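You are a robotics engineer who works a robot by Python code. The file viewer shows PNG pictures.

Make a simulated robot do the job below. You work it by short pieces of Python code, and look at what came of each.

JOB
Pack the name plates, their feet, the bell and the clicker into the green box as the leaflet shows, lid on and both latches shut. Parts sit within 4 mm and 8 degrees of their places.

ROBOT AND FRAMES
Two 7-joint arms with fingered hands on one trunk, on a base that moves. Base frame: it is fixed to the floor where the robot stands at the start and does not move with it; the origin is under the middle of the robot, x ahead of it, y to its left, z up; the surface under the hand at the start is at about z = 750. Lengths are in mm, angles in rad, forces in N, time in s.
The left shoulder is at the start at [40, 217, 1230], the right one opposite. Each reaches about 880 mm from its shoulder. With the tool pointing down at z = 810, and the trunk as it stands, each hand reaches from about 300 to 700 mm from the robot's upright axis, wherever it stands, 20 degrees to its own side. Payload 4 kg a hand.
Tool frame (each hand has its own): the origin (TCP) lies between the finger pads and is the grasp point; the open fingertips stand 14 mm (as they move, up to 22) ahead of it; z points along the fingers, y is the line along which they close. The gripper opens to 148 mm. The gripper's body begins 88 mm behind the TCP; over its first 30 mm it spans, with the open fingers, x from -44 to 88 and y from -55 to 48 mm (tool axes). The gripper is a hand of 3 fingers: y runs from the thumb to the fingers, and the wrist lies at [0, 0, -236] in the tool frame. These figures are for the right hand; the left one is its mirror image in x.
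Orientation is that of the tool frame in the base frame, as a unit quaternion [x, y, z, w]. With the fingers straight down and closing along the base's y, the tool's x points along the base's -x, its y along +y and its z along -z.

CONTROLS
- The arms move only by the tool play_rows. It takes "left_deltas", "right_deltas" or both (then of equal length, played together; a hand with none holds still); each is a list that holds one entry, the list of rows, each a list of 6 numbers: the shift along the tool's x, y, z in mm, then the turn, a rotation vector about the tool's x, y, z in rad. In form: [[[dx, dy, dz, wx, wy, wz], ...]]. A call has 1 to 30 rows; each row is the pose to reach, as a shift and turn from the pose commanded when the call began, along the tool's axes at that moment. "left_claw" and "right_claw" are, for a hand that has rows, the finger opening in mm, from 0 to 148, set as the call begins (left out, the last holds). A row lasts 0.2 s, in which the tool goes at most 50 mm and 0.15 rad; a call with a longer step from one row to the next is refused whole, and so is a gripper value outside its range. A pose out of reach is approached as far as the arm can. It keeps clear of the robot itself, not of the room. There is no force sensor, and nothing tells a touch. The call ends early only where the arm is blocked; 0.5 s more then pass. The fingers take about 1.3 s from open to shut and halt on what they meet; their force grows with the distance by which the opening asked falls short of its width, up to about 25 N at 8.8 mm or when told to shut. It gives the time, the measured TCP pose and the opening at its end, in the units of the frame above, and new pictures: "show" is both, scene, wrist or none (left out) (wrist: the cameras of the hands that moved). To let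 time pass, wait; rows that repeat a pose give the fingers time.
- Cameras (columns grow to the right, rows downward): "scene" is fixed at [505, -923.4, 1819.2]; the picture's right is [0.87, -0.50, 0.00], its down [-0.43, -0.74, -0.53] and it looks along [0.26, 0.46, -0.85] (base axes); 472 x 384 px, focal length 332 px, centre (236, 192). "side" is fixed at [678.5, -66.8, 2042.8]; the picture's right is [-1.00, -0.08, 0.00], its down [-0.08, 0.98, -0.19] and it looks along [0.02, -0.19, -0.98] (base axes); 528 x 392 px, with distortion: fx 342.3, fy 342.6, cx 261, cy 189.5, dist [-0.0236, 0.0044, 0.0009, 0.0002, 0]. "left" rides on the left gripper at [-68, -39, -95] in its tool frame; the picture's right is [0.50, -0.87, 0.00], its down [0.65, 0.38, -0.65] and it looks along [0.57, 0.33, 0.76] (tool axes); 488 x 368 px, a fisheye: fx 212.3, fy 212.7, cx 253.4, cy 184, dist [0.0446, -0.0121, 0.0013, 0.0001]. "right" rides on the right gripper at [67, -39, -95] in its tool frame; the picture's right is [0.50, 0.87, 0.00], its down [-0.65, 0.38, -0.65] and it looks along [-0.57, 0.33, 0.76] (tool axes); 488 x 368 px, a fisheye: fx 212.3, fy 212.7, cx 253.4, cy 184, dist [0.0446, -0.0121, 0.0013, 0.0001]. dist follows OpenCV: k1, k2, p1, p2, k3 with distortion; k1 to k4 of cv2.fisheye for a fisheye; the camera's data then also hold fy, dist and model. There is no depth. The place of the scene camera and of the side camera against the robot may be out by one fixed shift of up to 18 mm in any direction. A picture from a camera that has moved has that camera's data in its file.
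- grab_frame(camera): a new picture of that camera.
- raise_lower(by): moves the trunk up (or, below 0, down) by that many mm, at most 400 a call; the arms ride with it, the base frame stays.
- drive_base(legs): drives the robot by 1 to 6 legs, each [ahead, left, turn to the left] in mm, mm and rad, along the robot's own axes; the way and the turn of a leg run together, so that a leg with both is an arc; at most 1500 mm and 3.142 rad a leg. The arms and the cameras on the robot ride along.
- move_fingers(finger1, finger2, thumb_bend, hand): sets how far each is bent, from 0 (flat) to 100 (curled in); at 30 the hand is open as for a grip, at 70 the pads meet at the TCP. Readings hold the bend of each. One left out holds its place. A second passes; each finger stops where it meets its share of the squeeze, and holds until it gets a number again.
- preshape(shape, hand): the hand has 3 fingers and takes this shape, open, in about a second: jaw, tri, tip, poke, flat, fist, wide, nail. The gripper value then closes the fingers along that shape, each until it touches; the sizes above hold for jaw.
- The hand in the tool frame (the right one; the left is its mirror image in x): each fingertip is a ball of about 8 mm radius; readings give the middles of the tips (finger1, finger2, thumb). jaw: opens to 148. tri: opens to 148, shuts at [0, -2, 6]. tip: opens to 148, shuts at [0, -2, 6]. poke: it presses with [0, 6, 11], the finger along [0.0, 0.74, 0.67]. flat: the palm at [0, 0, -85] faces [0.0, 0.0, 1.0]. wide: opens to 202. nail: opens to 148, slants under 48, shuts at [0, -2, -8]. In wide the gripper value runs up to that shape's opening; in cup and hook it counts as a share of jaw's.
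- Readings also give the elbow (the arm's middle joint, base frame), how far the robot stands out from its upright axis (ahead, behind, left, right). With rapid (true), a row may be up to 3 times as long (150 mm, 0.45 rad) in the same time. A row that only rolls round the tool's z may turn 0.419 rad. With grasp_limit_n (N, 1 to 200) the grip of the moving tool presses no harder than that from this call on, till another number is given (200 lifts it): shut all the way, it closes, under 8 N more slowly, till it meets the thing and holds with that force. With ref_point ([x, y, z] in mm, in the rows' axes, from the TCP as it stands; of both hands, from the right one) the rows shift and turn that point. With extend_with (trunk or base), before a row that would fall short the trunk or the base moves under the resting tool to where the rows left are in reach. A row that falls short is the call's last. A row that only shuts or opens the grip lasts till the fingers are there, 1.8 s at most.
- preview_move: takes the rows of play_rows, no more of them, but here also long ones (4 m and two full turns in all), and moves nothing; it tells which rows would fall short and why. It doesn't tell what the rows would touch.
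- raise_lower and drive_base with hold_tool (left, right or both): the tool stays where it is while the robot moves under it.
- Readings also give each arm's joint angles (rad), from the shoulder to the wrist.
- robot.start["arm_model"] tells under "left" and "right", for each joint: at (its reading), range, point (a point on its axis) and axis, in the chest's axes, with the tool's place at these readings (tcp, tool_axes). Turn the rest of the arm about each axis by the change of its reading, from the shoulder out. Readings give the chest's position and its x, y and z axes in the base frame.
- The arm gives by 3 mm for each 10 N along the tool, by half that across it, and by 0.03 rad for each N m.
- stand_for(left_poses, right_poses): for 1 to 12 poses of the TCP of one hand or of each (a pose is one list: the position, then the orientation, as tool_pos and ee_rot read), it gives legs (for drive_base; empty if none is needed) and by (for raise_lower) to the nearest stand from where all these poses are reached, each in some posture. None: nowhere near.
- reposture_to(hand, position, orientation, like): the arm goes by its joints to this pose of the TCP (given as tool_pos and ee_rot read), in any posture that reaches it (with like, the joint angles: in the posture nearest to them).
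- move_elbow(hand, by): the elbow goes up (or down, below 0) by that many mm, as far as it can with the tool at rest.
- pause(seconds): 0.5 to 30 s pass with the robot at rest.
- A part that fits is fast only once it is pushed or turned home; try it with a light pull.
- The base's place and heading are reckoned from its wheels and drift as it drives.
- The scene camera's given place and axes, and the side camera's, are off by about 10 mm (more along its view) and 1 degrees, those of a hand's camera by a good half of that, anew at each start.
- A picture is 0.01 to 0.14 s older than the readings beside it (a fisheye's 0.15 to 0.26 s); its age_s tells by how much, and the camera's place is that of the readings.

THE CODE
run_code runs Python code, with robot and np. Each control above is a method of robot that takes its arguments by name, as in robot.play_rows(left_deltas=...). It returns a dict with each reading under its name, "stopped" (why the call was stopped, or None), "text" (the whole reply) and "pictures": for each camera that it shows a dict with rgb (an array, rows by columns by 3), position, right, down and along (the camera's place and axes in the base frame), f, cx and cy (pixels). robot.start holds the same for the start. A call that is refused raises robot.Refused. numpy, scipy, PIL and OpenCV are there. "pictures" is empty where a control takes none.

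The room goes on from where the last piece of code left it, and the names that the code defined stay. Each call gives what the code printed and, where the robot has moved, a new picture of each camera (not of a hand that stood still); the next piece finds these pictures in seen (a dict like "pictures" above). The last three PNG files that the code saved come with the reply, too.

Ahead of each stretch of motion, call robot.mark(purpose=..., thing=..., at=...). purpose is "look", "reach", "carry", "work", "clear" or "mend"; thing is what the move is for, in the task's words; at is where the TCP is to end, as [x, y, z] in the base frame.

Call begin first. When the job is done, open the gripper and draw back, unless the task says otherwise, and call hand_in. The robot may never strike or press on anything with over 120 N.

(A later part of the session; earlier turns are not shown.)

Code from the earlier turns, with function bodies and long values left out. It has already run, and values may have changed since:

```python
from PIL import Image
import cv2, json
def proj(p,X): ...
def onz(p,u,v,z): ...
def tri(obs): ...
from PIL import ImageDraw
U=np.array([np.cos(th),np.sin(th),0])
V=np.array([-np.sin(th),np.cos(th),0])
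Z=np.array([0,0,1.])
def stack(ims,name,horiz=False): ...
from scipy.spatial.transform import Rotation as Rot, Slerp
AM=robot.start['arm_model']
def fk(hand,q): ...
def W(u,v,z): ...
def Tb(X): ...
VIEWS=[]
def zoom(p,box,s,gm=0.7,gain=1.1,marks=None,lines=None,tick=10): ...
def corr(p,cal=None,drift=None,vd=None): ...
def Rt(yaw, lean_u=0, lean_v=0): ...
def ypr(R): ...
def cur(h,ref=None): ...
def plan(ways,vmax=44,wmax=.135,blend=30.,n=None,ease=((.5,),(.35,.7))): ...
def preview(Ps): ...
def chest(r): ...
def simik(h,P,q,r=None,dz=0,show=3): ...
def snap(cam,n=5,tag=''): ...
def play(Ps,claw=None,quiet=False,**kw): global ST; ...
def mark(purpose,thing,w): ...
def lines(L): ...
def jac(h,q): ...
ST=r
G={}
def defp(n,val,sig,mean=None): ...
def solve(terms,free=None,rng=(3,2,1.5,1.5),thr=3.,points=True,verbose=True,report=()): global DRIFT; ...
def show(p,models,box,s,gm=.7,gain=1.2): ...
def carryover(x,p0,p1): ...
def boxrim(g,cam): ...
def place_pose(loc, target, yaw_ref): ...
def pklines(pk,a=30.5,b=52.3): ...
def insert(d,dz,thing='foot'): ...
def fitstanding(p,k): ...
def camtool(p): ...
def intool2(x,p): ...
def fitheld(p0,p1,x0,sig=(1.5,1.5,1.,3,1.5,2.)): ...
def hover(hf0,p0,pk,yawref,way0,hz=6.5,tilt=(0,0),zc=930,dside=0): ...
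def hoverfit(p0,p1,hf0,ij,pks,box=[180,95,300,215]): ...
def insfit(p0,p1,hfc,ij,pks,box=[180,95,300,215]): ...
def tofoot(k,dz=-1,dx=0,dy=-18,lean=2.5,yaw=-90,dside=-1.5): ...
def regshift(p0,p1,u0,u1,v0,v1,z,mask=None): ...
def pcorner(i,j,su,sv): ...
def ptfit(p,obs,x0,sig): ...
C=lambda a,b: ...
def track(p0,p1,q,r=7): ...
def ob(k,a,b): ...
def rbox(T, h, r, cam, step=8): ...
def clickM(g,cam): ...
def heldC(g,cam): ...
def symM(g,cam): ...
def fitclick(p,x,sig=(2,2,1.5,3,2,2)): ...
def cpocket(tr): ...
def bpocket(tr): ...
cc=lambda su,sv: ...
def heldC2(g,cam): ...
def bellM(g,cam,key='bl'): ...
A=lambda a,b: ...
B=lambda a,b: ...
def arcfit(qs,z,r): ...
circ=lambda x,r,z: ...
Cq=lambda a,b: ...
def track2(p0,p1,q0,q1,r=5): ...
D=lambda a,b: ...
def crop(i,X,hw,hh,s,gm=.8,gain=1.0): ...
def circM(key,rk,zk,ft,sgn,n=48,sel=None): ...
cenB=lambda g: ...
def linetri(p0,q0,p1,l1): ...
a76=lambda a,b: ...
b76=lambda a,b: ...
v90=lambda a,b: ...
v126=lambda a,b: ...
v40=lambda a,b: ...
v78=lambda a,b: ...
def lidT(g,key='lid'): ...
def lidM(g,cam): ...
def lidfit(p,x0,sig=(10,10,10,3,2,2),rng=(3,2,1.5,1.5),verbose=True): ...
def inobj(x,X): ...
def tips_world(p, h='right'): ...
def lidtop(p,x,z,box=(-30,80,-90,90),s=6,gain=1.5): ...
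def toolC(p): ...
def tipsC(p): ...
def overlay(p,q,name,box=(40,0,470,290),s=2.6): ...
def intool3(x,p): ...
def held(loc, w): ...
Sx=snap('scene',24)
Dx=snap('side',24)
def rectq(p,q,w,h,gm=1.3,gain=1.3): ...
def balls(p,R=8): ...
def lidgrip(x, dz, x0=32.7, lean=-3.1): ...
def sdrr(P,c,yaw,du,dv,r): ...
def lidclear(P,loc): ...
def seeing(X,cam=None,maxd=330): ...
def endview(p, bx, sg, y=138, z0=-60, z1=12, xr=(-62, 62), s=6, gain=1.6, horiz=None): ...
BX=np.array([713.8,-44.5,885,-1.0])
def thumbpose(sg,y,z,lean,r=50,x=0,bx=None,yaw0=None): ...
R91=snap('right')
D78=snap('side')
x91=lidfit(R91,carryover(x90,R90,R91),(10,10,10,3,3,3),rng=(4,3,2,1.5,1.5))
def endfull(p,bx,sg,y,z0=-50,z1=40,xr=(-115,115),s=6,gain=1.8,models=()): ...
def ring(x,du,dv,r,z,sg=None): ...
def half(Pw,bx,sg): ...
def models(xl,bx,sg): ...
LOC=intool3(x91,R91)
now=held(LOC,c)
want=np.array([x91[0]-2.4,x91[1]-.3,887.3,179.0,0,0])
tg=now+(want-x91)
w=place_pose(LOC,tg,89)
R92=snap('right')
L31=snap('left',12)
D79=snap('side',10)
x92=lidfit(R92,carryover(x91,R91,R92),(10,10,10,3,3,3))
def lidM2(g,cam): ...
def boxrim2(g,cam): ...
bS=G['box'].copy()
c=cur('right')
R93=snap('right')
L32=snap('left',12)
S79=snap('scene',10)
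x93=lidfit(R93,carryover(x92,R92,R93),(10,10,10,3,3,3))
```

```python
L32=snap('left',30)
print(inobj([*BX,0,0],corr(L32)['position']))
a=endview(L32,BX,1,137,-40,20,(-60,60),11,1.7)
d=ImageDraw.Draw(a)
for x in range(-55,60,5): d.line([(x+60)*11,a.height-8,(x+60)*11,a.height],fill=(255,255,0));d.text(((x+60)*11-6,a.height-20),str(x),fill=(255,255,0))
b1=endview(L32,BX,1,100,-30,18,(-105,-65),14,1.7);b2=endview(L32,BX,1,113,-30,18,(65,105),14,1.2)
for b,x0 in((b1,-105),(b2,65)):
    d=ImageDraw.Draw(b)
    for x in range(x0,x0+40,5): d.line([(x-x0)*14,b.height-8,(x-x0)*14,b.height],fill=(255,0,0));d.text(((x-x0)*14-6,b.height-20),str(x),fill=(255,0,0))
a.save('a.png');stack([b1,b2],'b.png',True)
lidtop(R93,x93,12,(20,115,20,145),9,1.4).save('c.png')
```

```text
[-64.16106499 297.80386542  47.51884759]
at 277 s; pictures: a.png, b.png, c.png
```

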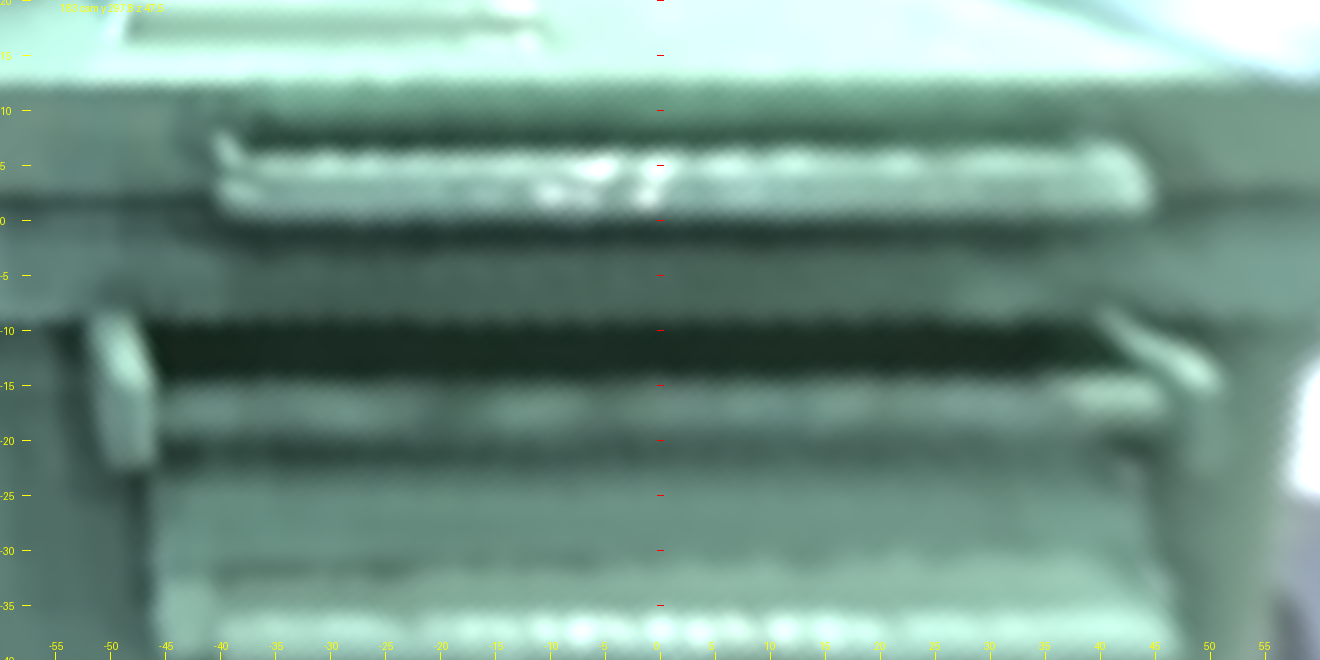

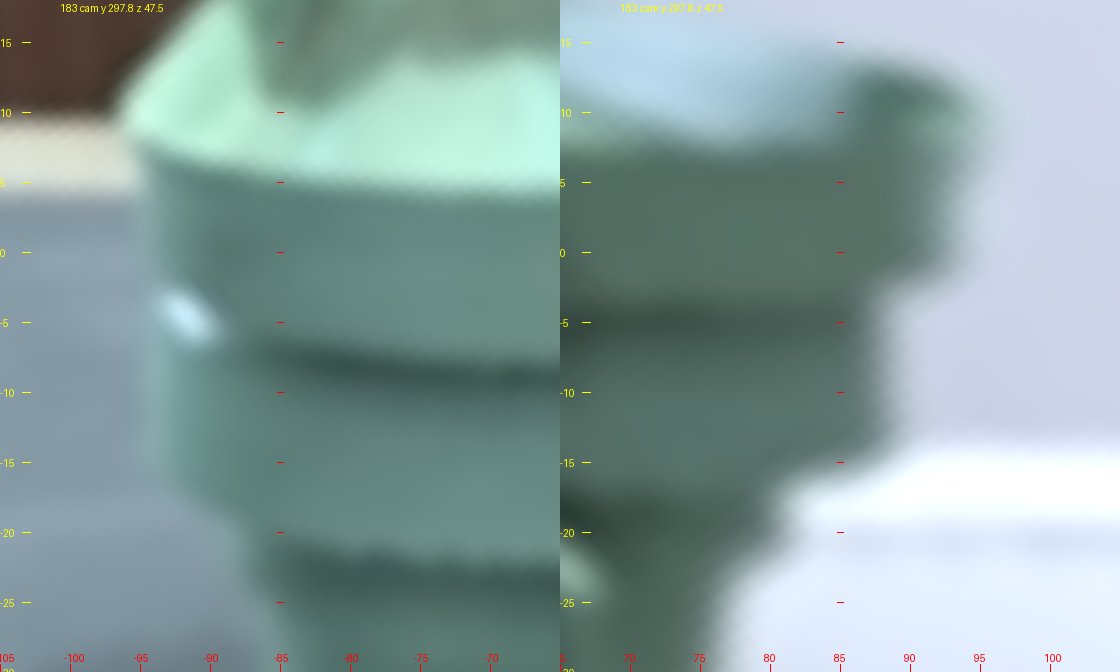

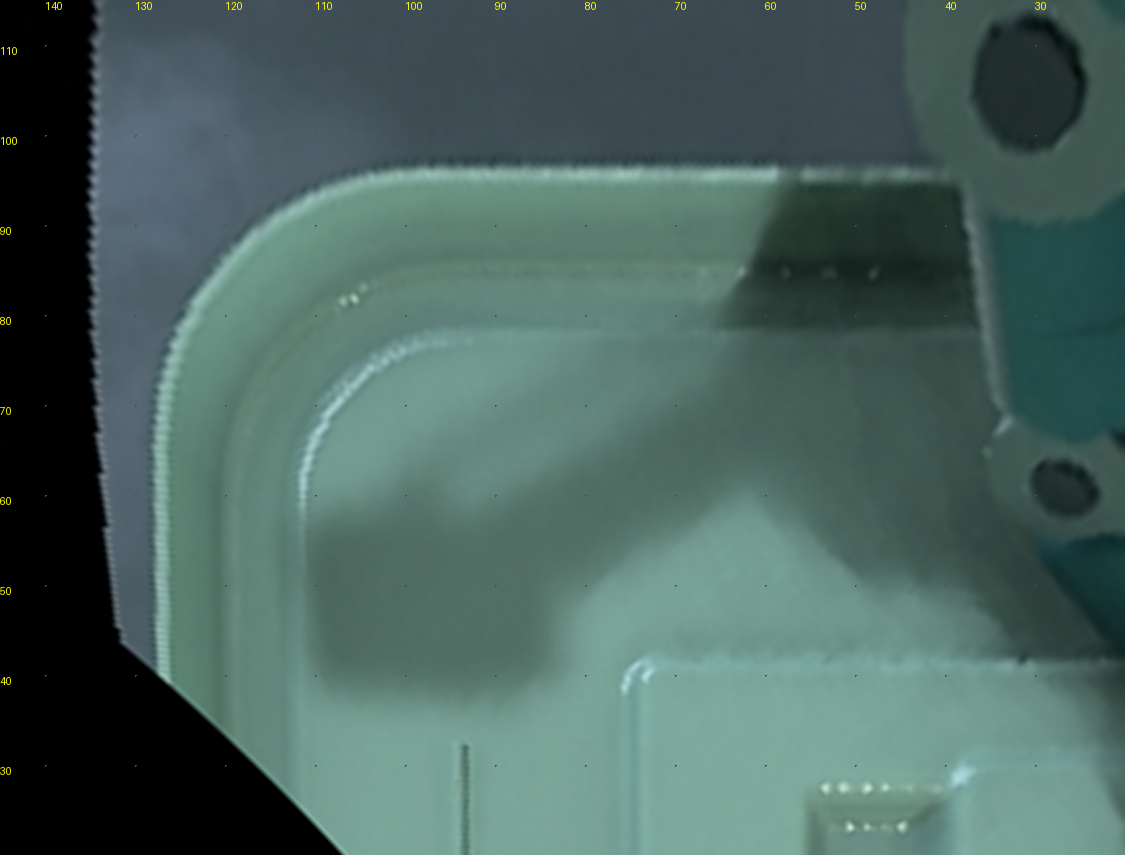

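```python
Xg=Tb(onz(corr(Dx),237,98,765));print(Xg)
L=seeing(Xg,maxd=900)
for a in sorted(L,key=lambda a:a[-1])[:25]: print(a)
stack([zoom(corr(Sx),[235,212,335,315],7,1.3,1.0),zoom(corr(Dx),[195,58,280,140],8.8,1.3,1.0)],'a.png',True)
Xl=Tb(onz(corr(Dx),80,150,850));print(Xl)
for a in sorted(seeing(Xl,maxd=1200),key=lambda a:a[-1])[:25]: print(a)
```

```text
[ 981.12264346 -471.02186893  765.        ]
(110, 'r', [753.0, -245.0, 875.0], [308.0, 286.0], 339)
(111, 'r', [753.0, -245.0, 875.0], [308.0, 286.0], 339)
(105, 'r', [686.0, -245.0, 875.0], [336.0, 287.0], 388)
(104, 'r', [685.0, -245.0, 876.0], [336.0, 286.0], 389)
(50, 'r', [672.0, -250.0, 921.0], [341.0, 271.0], 411)
(51, 'r', [672.0, -249.0, 921.0], [340.0, 272.0], 411)
(37, 'r', [609.0, -245.0, 920.0], [360.0, 278.0], 462)
(38, 'r', [609.0, -245.0, 919.0], [360.0, 278.0], 462)
(39, 'r', [608.0, -246.0, 949.0], [357.0, 264.0], 473)
(139, 'r', [483.0, -416.0, 873.0], [394.0, 297.0], 512)
(141, 'r', [483.0, -416.0, 873.0], [394.0, 297.0], 512)
(27, 'r', [608.0, -245.0, 1039.0], [346.0, 230.0], 515)
(142, 'r', [482.0, -417.0, 886.0], [392.0, 292.0], 516)
(144, 'r', [683.0, -60.0, 950.0], [214.0, 290.0], 540)
(147, 'r', [684.0, -60.0, 951.0], [214.0, 290.0], 540)
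(148, 'r', [684.0, -60.0, 951.0], [213.0, 289.0], 541)
(149, 'r', [684.0, -60.0, 951.0], [213.0, 289.0], 541)
(143, 'r', [686.0, -59.0, 958.0], [214.0, 287.0], 542)
(115, 'r', [494.0, -248.0, 875.0], [397.0, 309.0], 547)
(117, 'r', [494.0, -248.0, 879.0], [397.0, 308.0], 547)
(43, 'r', [476.0, -254.0, 917.0], [394.0, 282.0], 570)
(44, 'r', [474.0, -254.0, 918.0], [393.0, 282.0], 572)
(54, 'r', [727.0, 21.0, 930.0], [242.0, 305.0], 578)
(53, 'r', [725.0, 21.0, 941.0], [243.0, 301.0], 582)
(55, 'r', [725.0, 20.0, 969.0], [243.0, 292.0], 590)
[1434.21284127  -56.21004223  850.        ]
(54, 'r', [727.0, 21.0, 930.0], [469.0, 285.0], 716)
(107, 'r', [731.0, 35.0, 952.0], [456.0, 272.0], 717)
(108, 'r', [730.0, 34.0, 949.0], [457.0, 273.0], 717)
(109, 'r', [730.0, 35.0, 949.0], [457.0, 273.0], 717)
(106, 'r', [730.0, 32.0, 962.0], [459.0, 266.0], 718)
(53, 'r', [725.0, 21.0, 941.0], [467.0, 281.0], 719)
(55, 'r', [725.0, 20.0, 969.0], [463.0, 273.0], 723)
(52, 'r', [728.0, 27.0, 994.0], [458.0, 265.0], 726)
(114, 'r', [731.0, 94.0, 951.0], [440.0, 282.0], 726)
(113, 'r', [730.0, 92.0, 952.0], [440.0, 282.0], 727)
(112, 'r', [730.0, 93.0, 961.0], [439.0, 279.0], 729)
(48, 'r', [706.0, 26.0, 928.0], [469.0, 287.0], 736)
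(47, 'r', [706.0, 26.0, 927.0], [469.0, 287.0], 737)
(46, 'r', [705.0, 25.0, 937.0], [468.0, 283.0], 738)
(49, 'r', [705.0, 26.0, 966.0], [463.0, 275.0], 743)
(45, 'r', [708.0, 25.0, 992.0], [462.0, 266.0], 744)
(118, 'r', [697.0, 42.0, 964.0], [466.0, 292.0], 753)
(131, 'r', [701.0, 97.0, 957.0], [450.0, 302.0], 756)
(132, 'r', [701.0, 97.0, 956.0], [450.0, 302.0], 756)
(143, 'r', [686.0, -59.0, 958.0], [429.0, 298.0], 756)
(130, 'r', [701.0, 96.0, 964.0], [451.0, 299.0], 757)
(147, 'r', [684.0, -60.0, 951.0], [429.0, 301.0], 757)
(148, 'r', [684.0, -60.0, 951.0], [429.0, 301.0], 757)
(149, 'r', [684.0, -60.0, 951.0], [429.0, 301.0], 757)
(144, 'r', [683.0, -60.0, 950.0], [429.0, 301.0], 758)
at 277 s; pictures: a.png
```

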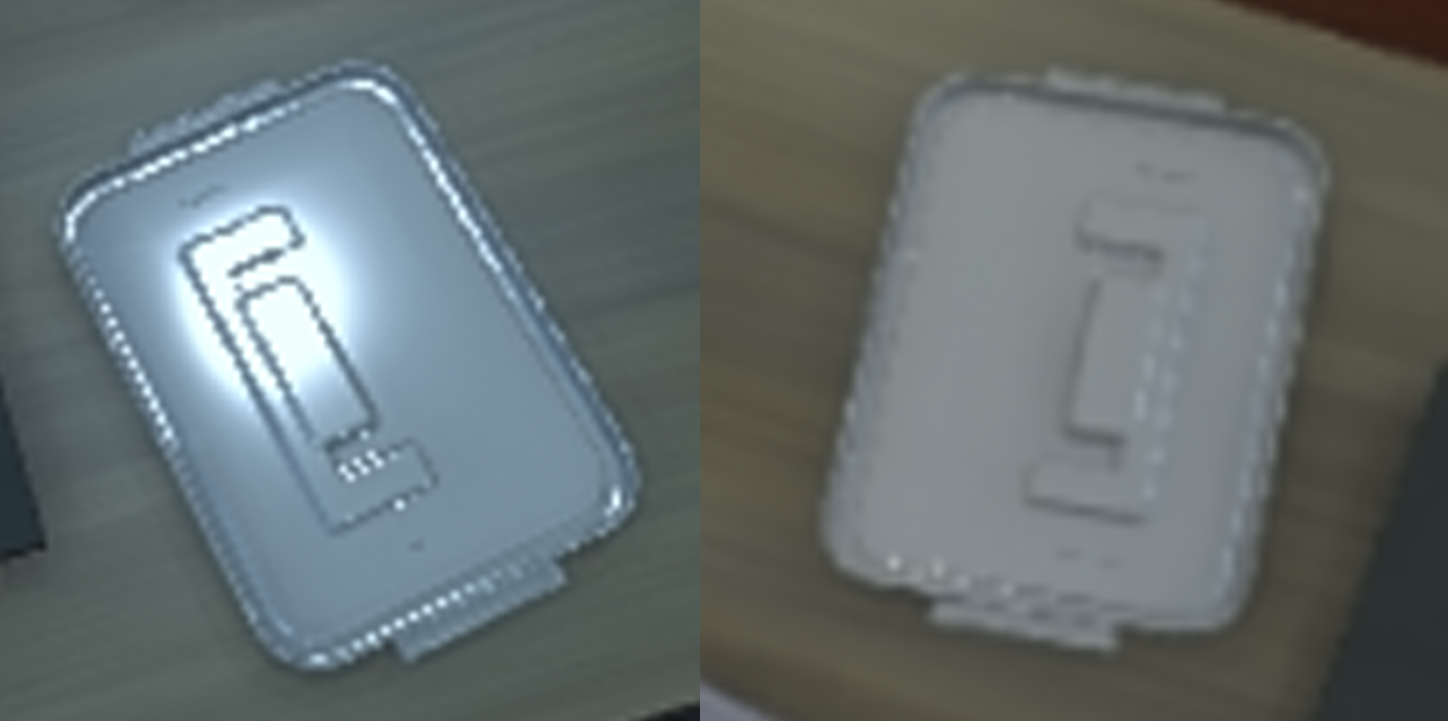

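```python
qs=[[358.5,51.5],[415.5,131.5],[350,185.5],[308.5,107.5]];qd=[[12,190],[70,75],[140,114],[96,218]]
LC=np.array([tri([(corr(Sx),*a),(corr(Dx),*b)])[0] for a,b in zip(qs,qd)]);print(np.array([Tb(a) for a in LC]).round())
def leafview(p,box=(0,0,1200,850),s=1,C=None):
    C=LC if C is None else C
    a,b=np.meshgrid(np.arange(box[0],box[2],1/s)/1200,np.arange(box[1],box[3],1/s)/850)
    P=(C[0]*((1-a)*(1-b))[...,None]+C[1]*(a*(1-b))[...,None]+C[2]*(a*b)[...,None]+C[3]*((1-a)*b)[...,None])
    q=proj(corr(p),P.reshape(-1,3)).reshape(*a.shape,2).astype(np.float32)
    return cv2.remap(p['rgb'].astype(np.float32),q[...,0],q[...,1],cv2.INTER_LANCZOS4)
Xl=Tb(LC[3]*.5+LC[2]*.3+LC[0]*.2);print(Xl)
c=sorted(seeing(Xl,maxd=1000),key=lambda a:a[-1]);print([(a[0],a[-1]) for a in c])
ids=[a[0] for a in c][:30]
tiles=[]
for i in ids:
    im=leafview(VIEWS[i],(0,300,1250,900),.25);im=Image.fromarray(np.clip(im*1.3,0,255).astype(np.uint8));ImageDraw.Draw(im).text((2,2),str(i),fill=(255,0,0));tiles.append(im)
Wd,Hh=tiles[0].size;sheet=Image.new('RGB',(Wd*5,Hh*6))
for k,t in enumerate(tiles): sheet.paste(t,((k%5)*Wd,(k//5)*Hh))
sheet.save('a.png')
```

```text
[[1480.  151. 1014.]
 [1475. -259. 1015.]
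 [1312. -275.  787.]
 [1326.  155.  760.]]
[1352.43141503   24.93526419  818.94557926]
[(107, 636), (108, 636), (109, 636), (106, 638), (114, 639), (113, 640), (112, 642), (55, 645), (52, 649), (49, 664), (45, 667), (132, 669), (131, 670), (130, 671), (126, 679), (127, 679), (40, 686), (143, 686), (147, 686), (148, 686), (149, 686), (144, 688), (173, 743), (176, 743), (178, 743), (181, 743), (183, 743), (160, 888), (165, 888)]
at 277 s; pictures: a.png
```

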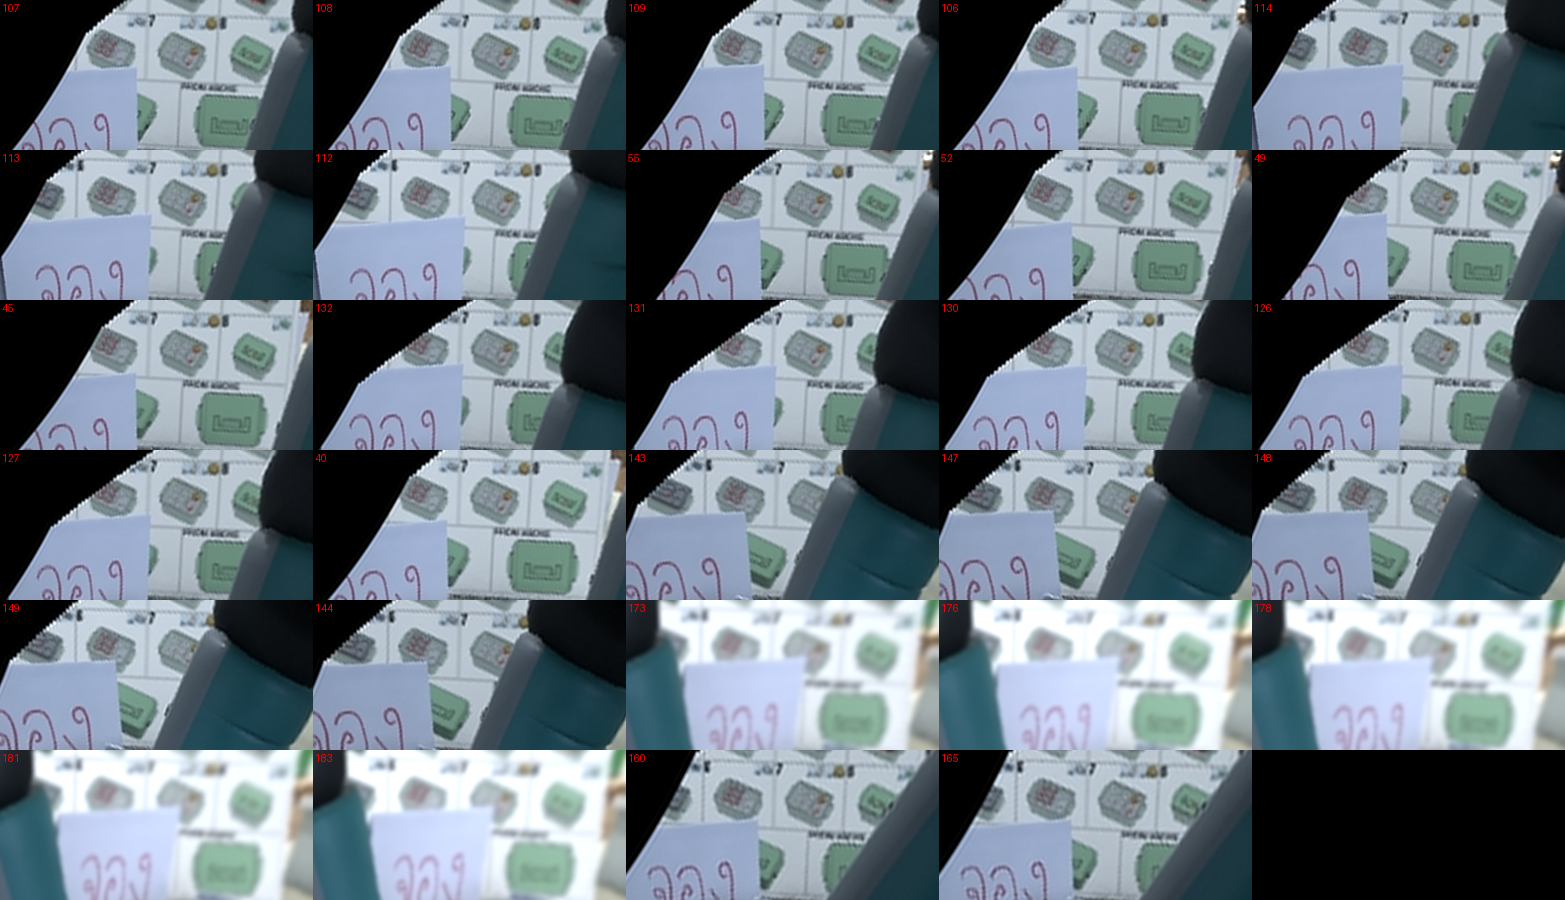

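```python
def leafmap(p,box,s):
    a,b=np.meshgrid(np.arange(box[0],box[2],1/s)/1200,np.arange(box[1],box[3],1/s)/850);C=LC
    P=(C[0]*((1-a)*(1-b))[...,None]+C[1]*(a*(1-b))[...,None]+C[2]*(a*b)[...,None]+C[3]*((1-a)*b)[...,None])
    return proj(corr(p),P.reshape(-1,3)).reshape(*a.shape,2).astype(np.float32)
def superres(ids,box,ebox,s=1.,sig=.33):
    ref=None;acc=0;wsum=0
    for i in ids:
        p=VIEWS[i];q=leafmap(p,box,s);rgb=p['rgb'].astype(np.float32);im=cv2.remap(rgb,q[...,0],q[...,1],cv2.INTER_CUBIC)
        g=im.mean(2);M=np.eye(2,3,dtype=np.float32)
        if ref is None: ref=g
        else:
            e=[int((ebox[0]-box[0])*s),int((ebox[1]-box[1])*s),int((ebox[2]-box[0])*s),int((ebox[3]-box[1])*s)]
            T_=ref[e[1]:e[3],e[0]:e[2]];r=cv2.matchTemplate(g,T_,cv2.TM_CCOEFF_NORMED);_,mx,_,lo=cv2.minMaxLoc(r);M[:,2]=lo
            try: cc,M=cv2.findTransformECC(T_,g,M,cv2.MOTION_AFFINE,(3,100,1e-6),None,5)
            except Exception: print(i,'fail');continue
            print(i,round(cc,3),end='; ')
            if cc<.8: continue
            M[:,2]-=M[:,:2]@np.array(e[:2],np.float32)
        qq=cv2.warpAffine(q,M,g.shape[::-1],flags=cv2.INTER_LINEAR|cv2.WARP_INVERSE_MAP,borderMode=cv2.BORDER_REPLICATE)
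        gain=200/np.percentile(cv2.remap(rgb,qq[...,0],qq[...,1],cv2.INTER_LINEAR).reshape(-1,3),85,axis=0)
        for dx in (0,1):
            for dy in (0,1):
                X=np.clip(np.floor(qq[...,0])+dx,0,487);Y=np.clip(np.floor(qq[...,1])+dy,0,367);w=np.exp(-((X-qq[...,0])**2+(Y-qq[...,1])**2)/(2*sig**2))
                acc=acc+w[...,None]*rgb[Y.astype(int),X.astype(int)]*gain;wsum=wsum+w
    return acc/wsum[...,None]
A=superres([45,40,52,55,49,106,107,108,109],(860,370,1170,630),(920,420,1095,585),2.)
B=superres([45,40,52,55,49,106,108,109],(700,600,1130,900),(770,660,1020,875),2.)
C=superres([147,143,148,149,144],(330,580,700,880),(530,650,660,830),2.)
f=lambda im:Image.fromarray((np.clip((im-40)/175,0,1)*255).astype(np.uint8))
stack([f(A),f(B)],'a.png',True);f(C).save('b.png')
```

```text
40 0.992; 52 0.994; 55 0.996; 49 0.993; 106 0.997; 107 0.992; 108 0.994; 109 0.976; 40 0.988; 52 0.994; 55 0.989; 49 0.99; 106 0.987; 108 0.974; 109 0.964; 143 0.981; 148 0.983; 149 0.983; 144 0.998;
at 277 s; pictures: a.png, b.png
```

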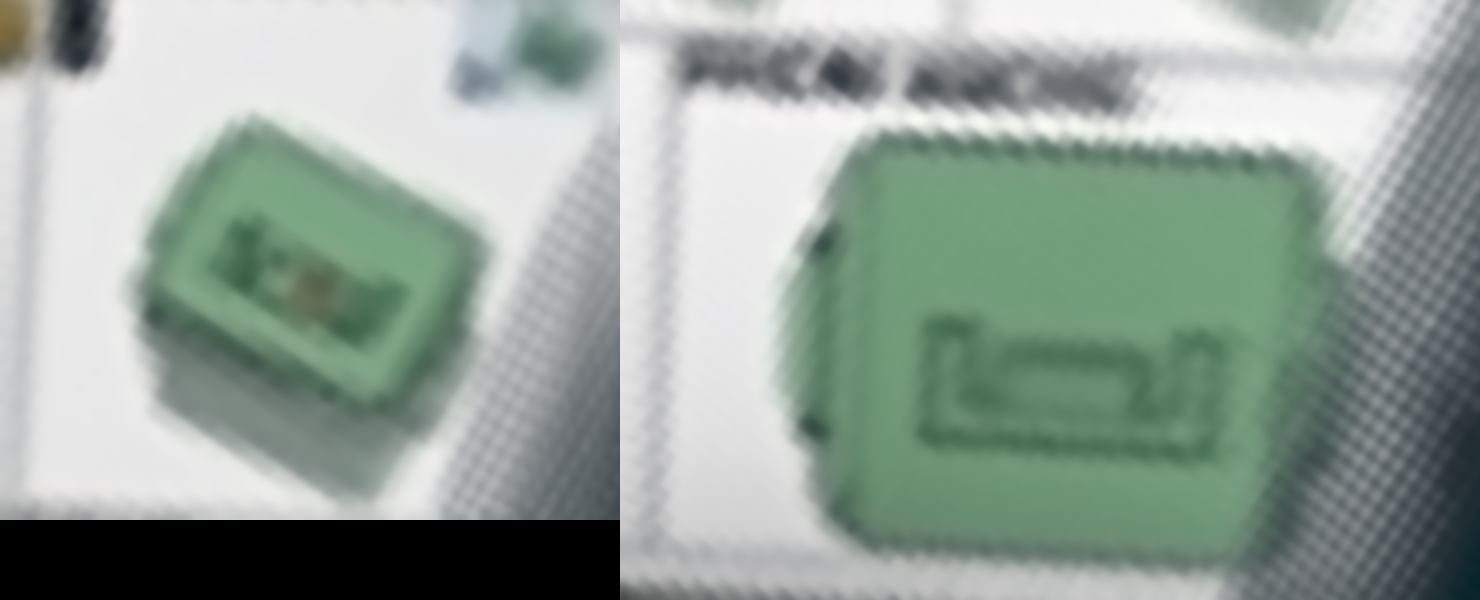

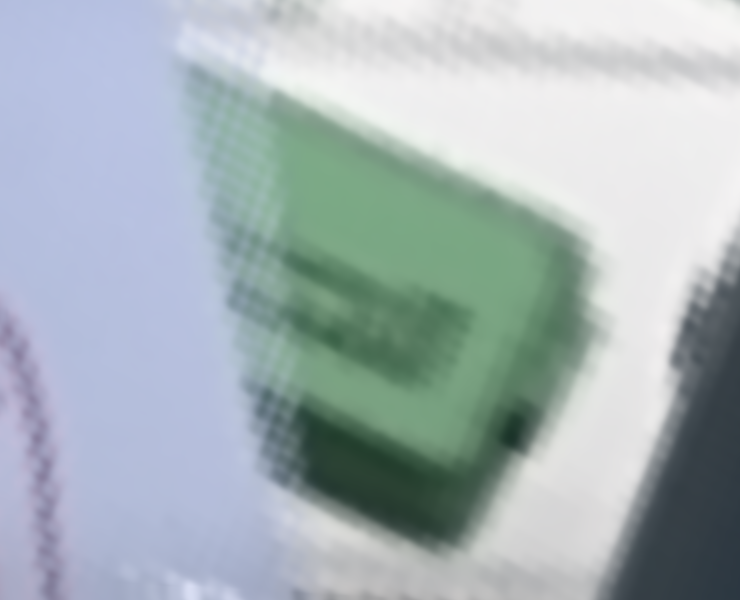

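```python
BX=np.array([712.9,-44.5,885,-1.0])
RF=66.   # tip radius for the end hold: fingers at x=+-57
def ypr_near(R,ref):
    a=np.array(ypr(R));a[0]+=360*np.round((ref-a[0])/360);return a
def endhold(sg,c,th,y,slant=15,yaw=None,rf=RF):
    # c: centre of the contact lines (table frame); th: roll (deg, near edge down); y: ball centre distance from c
    yaw=BX[3] if yaw is None else yaw
    B=np.array([U,V,Z]).T@Rot.from_euler('z',yaw,degrees=True).as_matrix();Q=Rot.from_rotvec([0,-np.radians(th),0]).as_matrix()
    s=np.radians(slant);z=np.array([0,-sg*np.cos(s),-np.sin(s)]);yy=np.array([0,-sg*np.sin(s),np.cos(s)]);R=B@Q@np.array([np.cross(yy,z),yy,z]).T
    return W(*c)+B@np.array([0,sg*y,0])-R@np.array([0,rf/2,6]),R
for sg,h in((1,'left'),(-1,'right')):
    P=[];ref=180 if sg>0 else 0
    for th in np.linspace(0,180,13):
        p,R=endhold(sg,[712.9,-44.5,892+110*np.sin(np.radians(th))-12*th/180],th,136);a=ypr_near(R,ref);ref=a[0];P.append(np.r_[Tb(p),a])
        assert np.abs(Rt(*a)-R).max()<1e-6
    P=np.array(P);st=cur(h) if sg>0 else np.array([743,-45,930,-91,-4,0])
    q=ST[h+'_joint angles']
    if sg<0: q=simik(h,np.linspace(cur(h),st,20),q,show=0)
    q=simik(h,np.linspace(st,P[0],16),q,show=5);print();simik(h,P,q,show=2);print()
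```

```text
0 [717. 154. 907. 179.  -1. -55.] [ 1.15  0.65 -0.93  1.33 -1.64  1.6   1.62] elbow [472. 458. 982.] err 0.0
5 [717. 138. 892. 179.  -1. -62.] [ 1.06  0.62 -0.87  1.31 -1.57  1.53  1.56] elbow [466. 450. 954.] err 0.0
10 [716. 122. 877. 179.  -1. -68.] [ 0.98  0.58 -0.82  1.27 -1.5   1.49  1.49] elbow [460. 438. 928.] err 0.0
15 [716. 106. 862. 179.  -1. -75.] [ 0.91  0.53 -0.77  1.21 -1.43  1.47  1.39] elbow [455. 422. 904.] err 0.0

0 [716. 106. 862. 179.  -1. -75.] [ 0.91  0.53 -0.77  1.21 -1.43  1.47  1.39] elbow [455. 422. 904.] err 0.0
2 [731. 106. 919. 156.   9. -77.] [ 0.9   0.56 -0.68  1.37 -1.47  1.31  1.13] elbow [451. 433. 908.] err 0.0
4 [742. 105. 968. 131.  17. -81.] [ 0.88  0.55 -0.58  1.46 -1.48  1.2   0.76] elbow [449. 432. 905.] err 0.0
6 [746. 105. 996. 104.  22. -87.] [ 0.84  0.51 -0.49  1.48 -1.44  1.15  0.26] elbow [445. 421. 890.] err 0.0
8 [742. 105. 994.  73.  20. -95.] [ 0.77  0.44 -0.4   1.42 -1.37  1.21 -0.41] elbow [439. 401. 868.] err 0.0
10 [ 731.  106.  963.   37.   12. -102.] [ 0.73  0.37 -0.36  1.27 -1.31  1.4  -1.19] elbow [435. 379. 851.] err 0.0
12 [ 716.  106.  910.   -1.   -2. -105.] [ 0.74  0.33 -0.41  1.02 -1.32  1.69 -2.03] elbow [442. 363. 851.] err 0.0

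0 [743. -45. 930. -91.  -4.   0.] [ 1.94  0.12 -2.17  0.97  2.75 -1.7   1.2 ] elbow [ 528. -196. 1205.] err 0.0
5 [732. -95. 907. -61.  -2.  25.] [ 1.82  0.52 -1.97  1.23  2.67 -1.4   0.41] elbow [ 502. -335. 1161.] err 0.0
10 [ 721. -145.  884.  -31.   -0.   50.] [ 1.45  0.78 -1.53  1.21  2.76 -1.43 -0.39] elbow [ 458. -412. 1058.] err 0.0
15 [ 710. -195.  862.   -1.    1.   75.] [ 0.92  0.68 -0.64  0.91  2.84 -1.93 -0.91] elbow [ 428. -393.  931.] err 0.0

0 [ 710. -195.  862.   -1.    1.   75.] [ 0.92  0.68 -0.64  0.91  2.84 -1.93 -0.91] elbow [ 428. -393.  931.] err 0.0
2 [ 725. -195.  919.   22.   12.   76.] [ 0.95  0.79 -0.73  1.11  2.83 -1.63 -1.44] elbow [ 412. -423.  953.] err 0.0
4 [ 737. -195.  968.   47.   20.   80.] [ 0.95  0.83 -0.68  1.21  2.82 -1.46 -1.95] elbow [ 403. -433.  958.] err 0.0
6 [ 741. -195.  996.   74.   25.   87.] [ 0.88  0.79 -0.53  1.24  2.81 -1.43 -2.44] elbow [ 402. -424.  939.] err 0.0
8 [ 737. -195.  994.  105.   24.   95.] [ 0.79  0.66 -0.3   1.17  2.82 -1.59 -2.9 ] elbow [ 408. -394.  904.] err 0.0
10 [ 725. -195.  963.  141.   15.  102.] [ 0.79  0.3   0.35  1.    2.67 -2.29 -3.  ] elbow [ 445. -297.  868.] err 0.0
12 [ 710. -195.  910.  179.    2.  105.] [ 0.83  0.2   0.63  0.83  2.86 -2.86 -3.  ] elbow [ 458. -268.  869.] err 40.6
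at 277 s; pictures: none, as the robot has not moved
```

```python
print(AM['right']['range']);print(np.round(AM['right']['axis'],2),np.round(AM['right']['point']),AM['right']['at'])
def ik3(h,p,R,q,j3,dz=0):
    c,Rc=chest(ST);c=c+[0,0,dz];q=np.array(q,float);q[2]=j3;pt=Rc.T@(p-c);Rg=Rc.T@R;fr_=[0,1,3,4,5,6]
    for it in range(60):
        p_,R_,J=jac(h,q);e=np.r_[pt-p_,Rot.from_matrix(Rg@R_.T).as_rotvec()*200]
        if np.abs(e).max()<.05:break
        Jf=J[:,fr_];dq=Jf.T@np.linalg.solve(Jf@Jf.T+np.eye(6)*1,e);q[fr_]+=dq*min(1,.3/np.abs(dq).max())
    return q,np.abs(e).max(),Tb(c+Rc@fk(h,q)[2][3])
for th in (180,225,270,315,360):
    p,R=endhold(-1,[712.9,-44.5,892+110*abs(np.sin(np.radians(th)))-12*(th-180)/180],th,136);print('roll',th-180)
    q=[.9,.7,-.6,1,2.8,-1.9,2.2-np.radians(th-180)]
    for j3 in (.3,0,-.3,-.6,-.9,-1.2,-1.6):
        q,e,el=ik3('right',p,R,q,j3);print('  ',q.round(2),'%.1f'%e,el.round())
```

```text
[[-1.15192, 2.96706], [-0.40143, 2.56563], [-2.56563, 2.56563], [0.03491, 2.51327], [-2.86234, 2.86234], [-2.86234, 2.86234], [-3.00197, 3.00197]]
[[ 0.   -1.    0.  ]
 [-1.   -0.   -0.03]
 [-0.01 -0.89  0.46]
 [ 0.    0.46  0.89]
 [ 0.8   0.53 -0.27]
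 [-0.12  0.86 -0.5 ]
 [ 0.01 -0.   -1.  ]] [[  36. -144.    1.]
 [  36. -214.    1.]
 [  34. -312.   52.]
 [  60. -539.  169.]
 [ 150. -514.  155.]
 [ 301. -414.  103.]
 [ 301. -414.   48.]] [0.02845, 2.04448, -0.03054, 2.22547, -1.63485, 1.53292, 1.70763]
roll 0
   [ 0.84  0.33  0.3   0.71  2.92 -2.61  2.79] 0.0 [ 455. -302.  883.]
   [ 0.83  0.42  0.    0.71  3.02 -2.37  2.55] 0.0 [ 445. -326.  887.]
   [ 0.84  0.51 -0.3   0.71  3.18 -2.21  2.37] 0.0 [ 439. -348.  897.]
   [ 0.89  0.59 -0.6   0.71  3.37 -2.11  2.21] 0.0 [ 437. -366.  912.]
   [ 0.96  0.65 -0.9   0.71  3.57 -2.05  2.08] 0.0 [ 439. -379.  930.]
   [ 1.04  0.69 -1.2   0.71  3.79 -2.02  1.97] 0.0 [ 443. -388.  949.]
   [ 1.17  0.71 -1.6   0.71  4.1  -2.05  1.85] 0.0 [ 452. -391.  974.]
roll 45
   [ 0.96  0.33  0.3   0.78  3.44 -3.14  2.72] 13.3 [ 477. -303.  918.]
   [ 0.94  0.43  0.    0.78  4.15 -3.63  3.1 ] 0.0 [ 466. -330.  920.]
   [ 0.96  0.53 -0.3   0.78  4.58 -3.85  3.19] 0.0 [ 457. -355.  931.]
   [ 1.01  0.62 -0.6   0.78  4.91 -3.99  3.19] 0.0 [ 453. -375.  948.]
   [ 1.09  0.68 -0.9   0.78  5.18 -4.07  3.13] 0.0 [ 451. -389.  968.]
   [ 1.18  0.72 -1.2   0.78  5.41 -4.11  3.05] 0.0 [ 453. -398.  990.]
   [ 1.32  0.74 -1.6   0.78  5.68 -4.1   2.9 ] 0.0 [ 459. -402. 1019.]
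roll 90
   [ 1.05  0.33  0.3   0.78  3.22 -3.06  1.88] 36.6 [ 491. -305.  945.]
   [ 1.02  0.43  0.    0.81  3.84 -3.42  2.2 ] 2.4 [ 478. -331.  943.]
   [ 1.04  0.54 -0.3   0.8   4.27 -3.65  2.31] 0.0 [ 469. -356.  955.]
   [ 1.09  0.62 -0.6   0.8   4.65 -3.85  2.37] 0.0 [ 462. -377.  972.]
   [ 1.17  0.69 -0.9   0.8   4.95 -3.97  2.36] 0.0 [ 459. -392.  993.]
   [ 1.27  0.73 -1.2   0.8   5.2  -4.04  2.3 ] 0.0 [ 459. -401. 1015.]
   [ 1.41  0.75 -1.6   0.8   5.48 -4.07  2.18] 0.0 [ 462. -404. 1045.]
roll 135
   [ 0.99  0.33  0.3   0.85  3.09 -3.13  1.08] 35.5 [ 482. -305.  928.]
   [ 0.97  0.44  0.    0.86  3.13 -2.92  0.83] 0.0 [ 469. -334.  929.]
   [ 0.99  0.55 -0.3   0.86  3.03 -2.51  0.41] 0.0 [ 458. -362.  941.]
   [ 1.04  0.65 -0.6   0.86  3.1  -2.3   0.18] 0.0 [ 452. -384.  961.]
   [ 1.13  0.72 -0.9   0.86  3.23 -2.16  0.  ] 0.0 [ 449. -399.  983.]
   [ 1.23  0.76 -1.2   0.86  3.38 -2.06 -0.15] 0.0 [ 450. -409. 1007.]
   [ 1.39  0.78 -1.6   0.86  3.61 -1.99 -0.33] 0.0 [ 454. -413. 1039.]
roll 180
   [ 0.85  0.32  0.3   0.88  2.57 -2.77 -0.26] 0.0 [ 455. -302.  884.]
   [ 0.83  0.45  0.    0.88  2.56 -2.4  -0.55] 0.0 [ 442. -334.  889.]
   [ 0.85  0.56 -0.3   0.88  2.67 -2.15 -0.75] 0.0 [ 433. -363.  904.]
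   [ 0.9   0.66 -0.6   0.88  2.81 -1.96 -0.91] 0.0 [ 429. -386.  924.]
   [ 0.99  0.73 -0.9   0.88  2.98 -1.83 -1.06] 0.0 [ 430. -402.  947.]
   [ 1.09  0.77 -1.2   0.88  3.16 -1.73 -1.2 ] 0.0 [ 434. -411.  971.]
   [ 1.25  0.79 -1.6   0.88  3.42 -1.66 -1.37] 0.0 [ 443. -415. 1003.]
at 277 s; pictures: none, as the robot has not moved
```

```python
for t0 in (0,180):
  for th in (0,45,90,135,180):
    p,R=endhold(-1,[712.9,-44.5,892+110*abs(np.sin(np.radians(th)))-12*th/180],th+t0,136);print('start',t0,'roll',th)
    q=[1,.7,-.9,1,-1.4,2,1.3-np.radians(th)]
    for j3 in (-.6,-1.,-1.4,-1.8):
        q,e,el=ik3('right',p,R,q,j3);q[6]=(q[6]+np.pi)%(2*np.pi)-np.pi;print('  ',q.round(2),'%.1f'%e,el.round())
```

```text
start 0 roll 0
   [ 0.91  0.67 -0.6   0.91 -1.6   1.95  0.98] 0.0 [ 429. -390.  928.]
   [ 1.03  0.76 -1.    0.91 -1.22  1.78  0.94] 0.0 [ 430. -410.  960.]
   [ 1.19  0.8  -1.4   0.91 -0.88  1.68  0.85] 0.0 [ 436. -419.  994.]
   [ 1.36  0.8  -1.8   0.91 -0.57  1.63  0.72] 0.0 [ 447. -418. 1026.]
start 0 roll 45
   [ 0.92  0.78 -0.6   1.17 -1.32  1.58  0.57] 0.0 [ 408. -422.  946.]
   [ 1.08  0.89 -1.    1.17 -0.96  1.42  0.48] 0.0 [ 406. -444.  987.]
   [ 1.28  0.94 -1.4   1.17 -0.65  1.33  0.34] 0.0 [ 410. -454. 1027.]
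   [ 1.49  0.93 -1.8   1.17 -0.36  1.31  0.17] 0.0 [ 418. -453. 1065.]
start 0 roll 90
   [ 0.9   0.81 -0.6   1.23 -1.07  1.4  -0.14] 0.0 [ 401. -430.  947.]
   [ 1.08  0.92 -1.    1.23 -0.71  1.27 -0.29] 0.0 [ 398. -452.  991.]
   [ 1.29  0.97 -1.4   1.23 -0.4   1.23 -0.47] 0.0 [ 401. -461. 1031.]
   [ 1.51  0.97 -1.8   1.23 -0.12  1.25 -0.66] 0.0 [ 409. -460. 1070.]
start 0 roll 135
   [ 0.85  0.75 -0.6   1.1  -0.93  1.55 -1.16] 0.0 [ 406. -413.  926.]
   [ 1.01  0.85 -1.    1.1  -0.58  1.47 -1.32] 0.0 [ 407. -435.  965.]
   [ 1.19  0.9  -1.4   1.1  -0.29  1.46 -1.49] 0.0 [ 413. -444. 1003.]
   [ 1.39  0.89 -1.8   1.1  -0.04  1.52 -1.68] 0.0 [ 425. -443. 1040.]
start 0 roll 180
   [ 0.89  0.57 -0.6   0.65 -1.26  2.16 -2.43] 0.0 [ 441. -360.  911.]
   [ 0.98  0.64 -1.    0.65 -0.9   2.09 -2.52] 0.0 [ 444. -375.  932.]
   [ 1.09  0.67 -1.4   0.65 -0.59  2.08 -2.64] 0.0 [ 451. -382.  955.]
   [ 1.21  0.67 -1.8   0.65 -0.32  2.13 -2.78] 0.0 [ 461. -381.  977.]
start 180 roll 0
   [ 0.89  0.59 -0.6   0.71 -1.22  2.11 -2.37] 0.0 [ 437. -366.  912.]
   [ 0.98  0.67 -1.    0.71 -0.86  2.04 -2.46] 0.0 [ 440. -383.  936.]
   [ 1.1   0.7  -1.4   0.71 -0.56  2.03 -2.59] 0.0 [ 447. -390.  961.]
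   [ 1.24  0.7  -1.8   0.71 -0.29  2.08 -2.75] 0.0 [ 458. -390.  986.]
start 180 roll 45
   [ 1.01  0.62 -0.6   0.78 -1.37  2.29 -3.1 ] 0.0 [ 453. -375.  948.]
   [ 1.12  0.7  -1.    0.78 -1.02  2.19  3.11] 0.0 [ 452. -393.  975.]
   [ 1.25  0.74 -1.4   0.78 -0.73  2.17  2.98] 0.0 [ 456. -401. 1004.]
   [ 1.39  0.74 -1.8   0.78 -0.49  2.2   2.82] 0.0 [ 463. -400. 1033.]
start 180 roll 90
   [ 1.09  0.62 -0.6   0.8  -1.63  2.44  2.37] 0.0 [ 462. -377.  972.]
   [ 1.2   0.71 -1.    0.8  -1.25  2.29  2.34] 0.0 [ 459. -395. 1000.]
   [ 1.34  0.75 -1.4   0.8  -0.94  2.22  2.24] 0.0 [ 460. -404. 1030.]
   [ 1.49  0.74 -1.8   0.8  -0.68  2.22  2.1 ] 0.0 [ 466. -403. 1060.]
start 180 roll 135
   [ 1.04  0.65 -0.6   0.86 -1.72  2.3   1.64] 0.0 [ 452. -384.  961.]
   [ 1.16  0.73 -1.    0.86 -1.32  2.12  1.63] 0.0 [ 449. -403.  991.]
   [ 1.31  0.78 -1.4   0.86 -1.    2.02  1.55] 0.0 [ 452. -412. 1023.]
   [ 1.47  0.77 -1.8   0.86 -0.71  1.98  1.43] 0.0 [ 458. -411. 1054.]
start 180 roll 180
   [ 0.9   0.65 -0.6   0.88 -1.62  1.96  0.94] 0.0 [ 430. -386.  924.]
   [ 1.02  0.74 -1.    0.88 -1.23  1.79  0.91] 0.0 [ 431. -406.  955.]
   [ 1.17  0.79 -1.4   0.88 -0.89  1.69  0.82] 0.0 [ 438. -415.  987.]
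   [ 1.33  0.78 -1.8   0.88 -0.57  1.65  0.7 ] 0.0 [ 449. -414. 1018.]
at 277 s; pictures: none, as the robot has not moved
```

```python
LOC=intool3(x92,R92)
c=cur('right');print(held(LOC,c).round(1))
ways=[place_pose(LOC,[712.6,-44.6,z,y,0,0],y-90) for z,y in [(897,176),(899,150),(899,120),(899,90),(899,60),(899,30),(896,3),(888,-1)]]
Ps=plan({'right':ways},vmax=12,wmax=.145,blend=20,ease=((.5,),(.5,)));P=Ps['right'];print(len(P))
print(np.array([held(LOC,w) for w in P])[[0,1,2,3,10,-4,-3,-2,-1]].round(1))
simik('right',P,ST['right_joint angles'],show=7)
preview(Ps)
tl=tipsC(L32);print(inobj([*BX,0,0],tl).round())
```

```text
[712.1 -44.1 878.1 178.9   0.1  -0.2]
24
[[712.2 -44.3 884.  178.    0.1  -0.1]
 [712.7 -44.6 895.7 174.6   0.    0. ]
 [713.3 -44.8 897.7 166.4   0.    0.1]
 [713.2 -44.8 898.3 158.2   0.    0.1]
 [712.8 -45.5 898.9 100.8   0.1   0. ]
 [711.8 -44.8 897.7  18.7   0.   -0.1]
 [712.  -44.8 896.8  10.5   0.   -0.1]
 [712.5 -44.6 893.6   2.3   0.   -0. ]
 [712.6 -44.6 888.   -1.   -0.    0. ]]
0 [681. -43. 901.  88.   5.  -0.] [ 1.65  0.39 -1.55  1.57  2.2  -1.95 -1.3 ] elbow [ 528. -287. 1120.] err 0.0
7 [695. -20. 916.  36.   2.  -4.] [ 1.81  0.24 -1.78  1.38  2.34 -1.83 -0.51] elbow [ 532. -237. 1171.] err 0.0
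14 [724. -17. 916. -22.  -2.  -4.] [ 1.88  0.11 -2.01  1.1   2.56 -1.75  0.22] elbow [ 532. -191. 1191.] err 0.0
21 [742. -39. 914. -79.  -5.  -0.] [ 1.91  0.1  -2.17  0.96  2.74 -1.69  0.99] elbow [ 531. -189. 1195.] err 0.0
23 [743. -45. 905. -91.  -5.   0.] [ 1.9   0.11 -2.2   0.97  2.75 -1.65  1.15] elbow [ 532. -195. 1193.] err 0.0
every row is in reach
right fingertips at the last pose, as now bent (base frame): [[731.0, -217.0, 903.0], [725.0, -241.0, 903.0], [673.0, -213.0, 903.0]]
[[-43. 180.  41.]
 [ 43. 180.  41.]
 [  0. 223. -21.]]
at 277 s; pictures: scene, side
```

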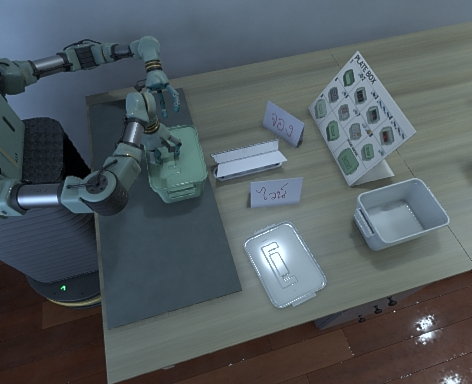

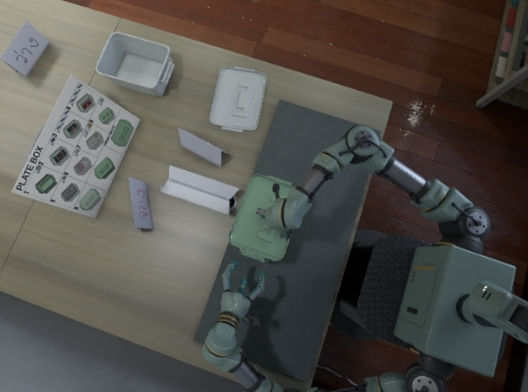

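```python
up=place_pose(LOC,[712.3,-44.3,888,178.9,0,0],89);dn=place_pose(LOC,[712.6,-44.6,883.5,-1,0,0],-91)
P2=np.vstack([up,P[1:],dn])
mark('mend','lid',dn)
play({'right':P2})
R94=snap('right');L33=snap('left',12)
x94=lidfit(R94,carryover(x92,R92,R94),(10,10,10,3,3,3));print(inobj(x94,tipsC(R94)).round(1))
endfull(L33,BX,1,123,-30,30,gain=1.5).save('a.png')
```

```text
right at [745.5 -45.2 903.8 -90.7  -5.2   0.2] cmd-err [ 2.1 -0.2  3.   0.1 -0.5 -0.2] open 52.4 bend [65.0, 65.0, 53.0] 
   tips [[11.8, 17.5, 0.6], [-13.0, 17.9, 0.6], [-0.2, -39.6, 6.2]] q [ 1.82  0.17 -1.96  1.    2.59 -1.8   1.31] elbow [ 540. -213. 1169.]
t 282.3 stopped None chest z 1088.5
res 184/lidM:56:0.12
lid [714.42 -45.66 885.38  -0.95  -0.02  -0.  ] +- [0.29 0.21 0.07 0.07 0.07 0.19]
[[ 48.5  12.1  14.9]
 [ 48.9 -12.7  14.7]
 [ -8.9  -0.1  14.4]]
at 282 s; pictures: scene, right, side, a.png
```

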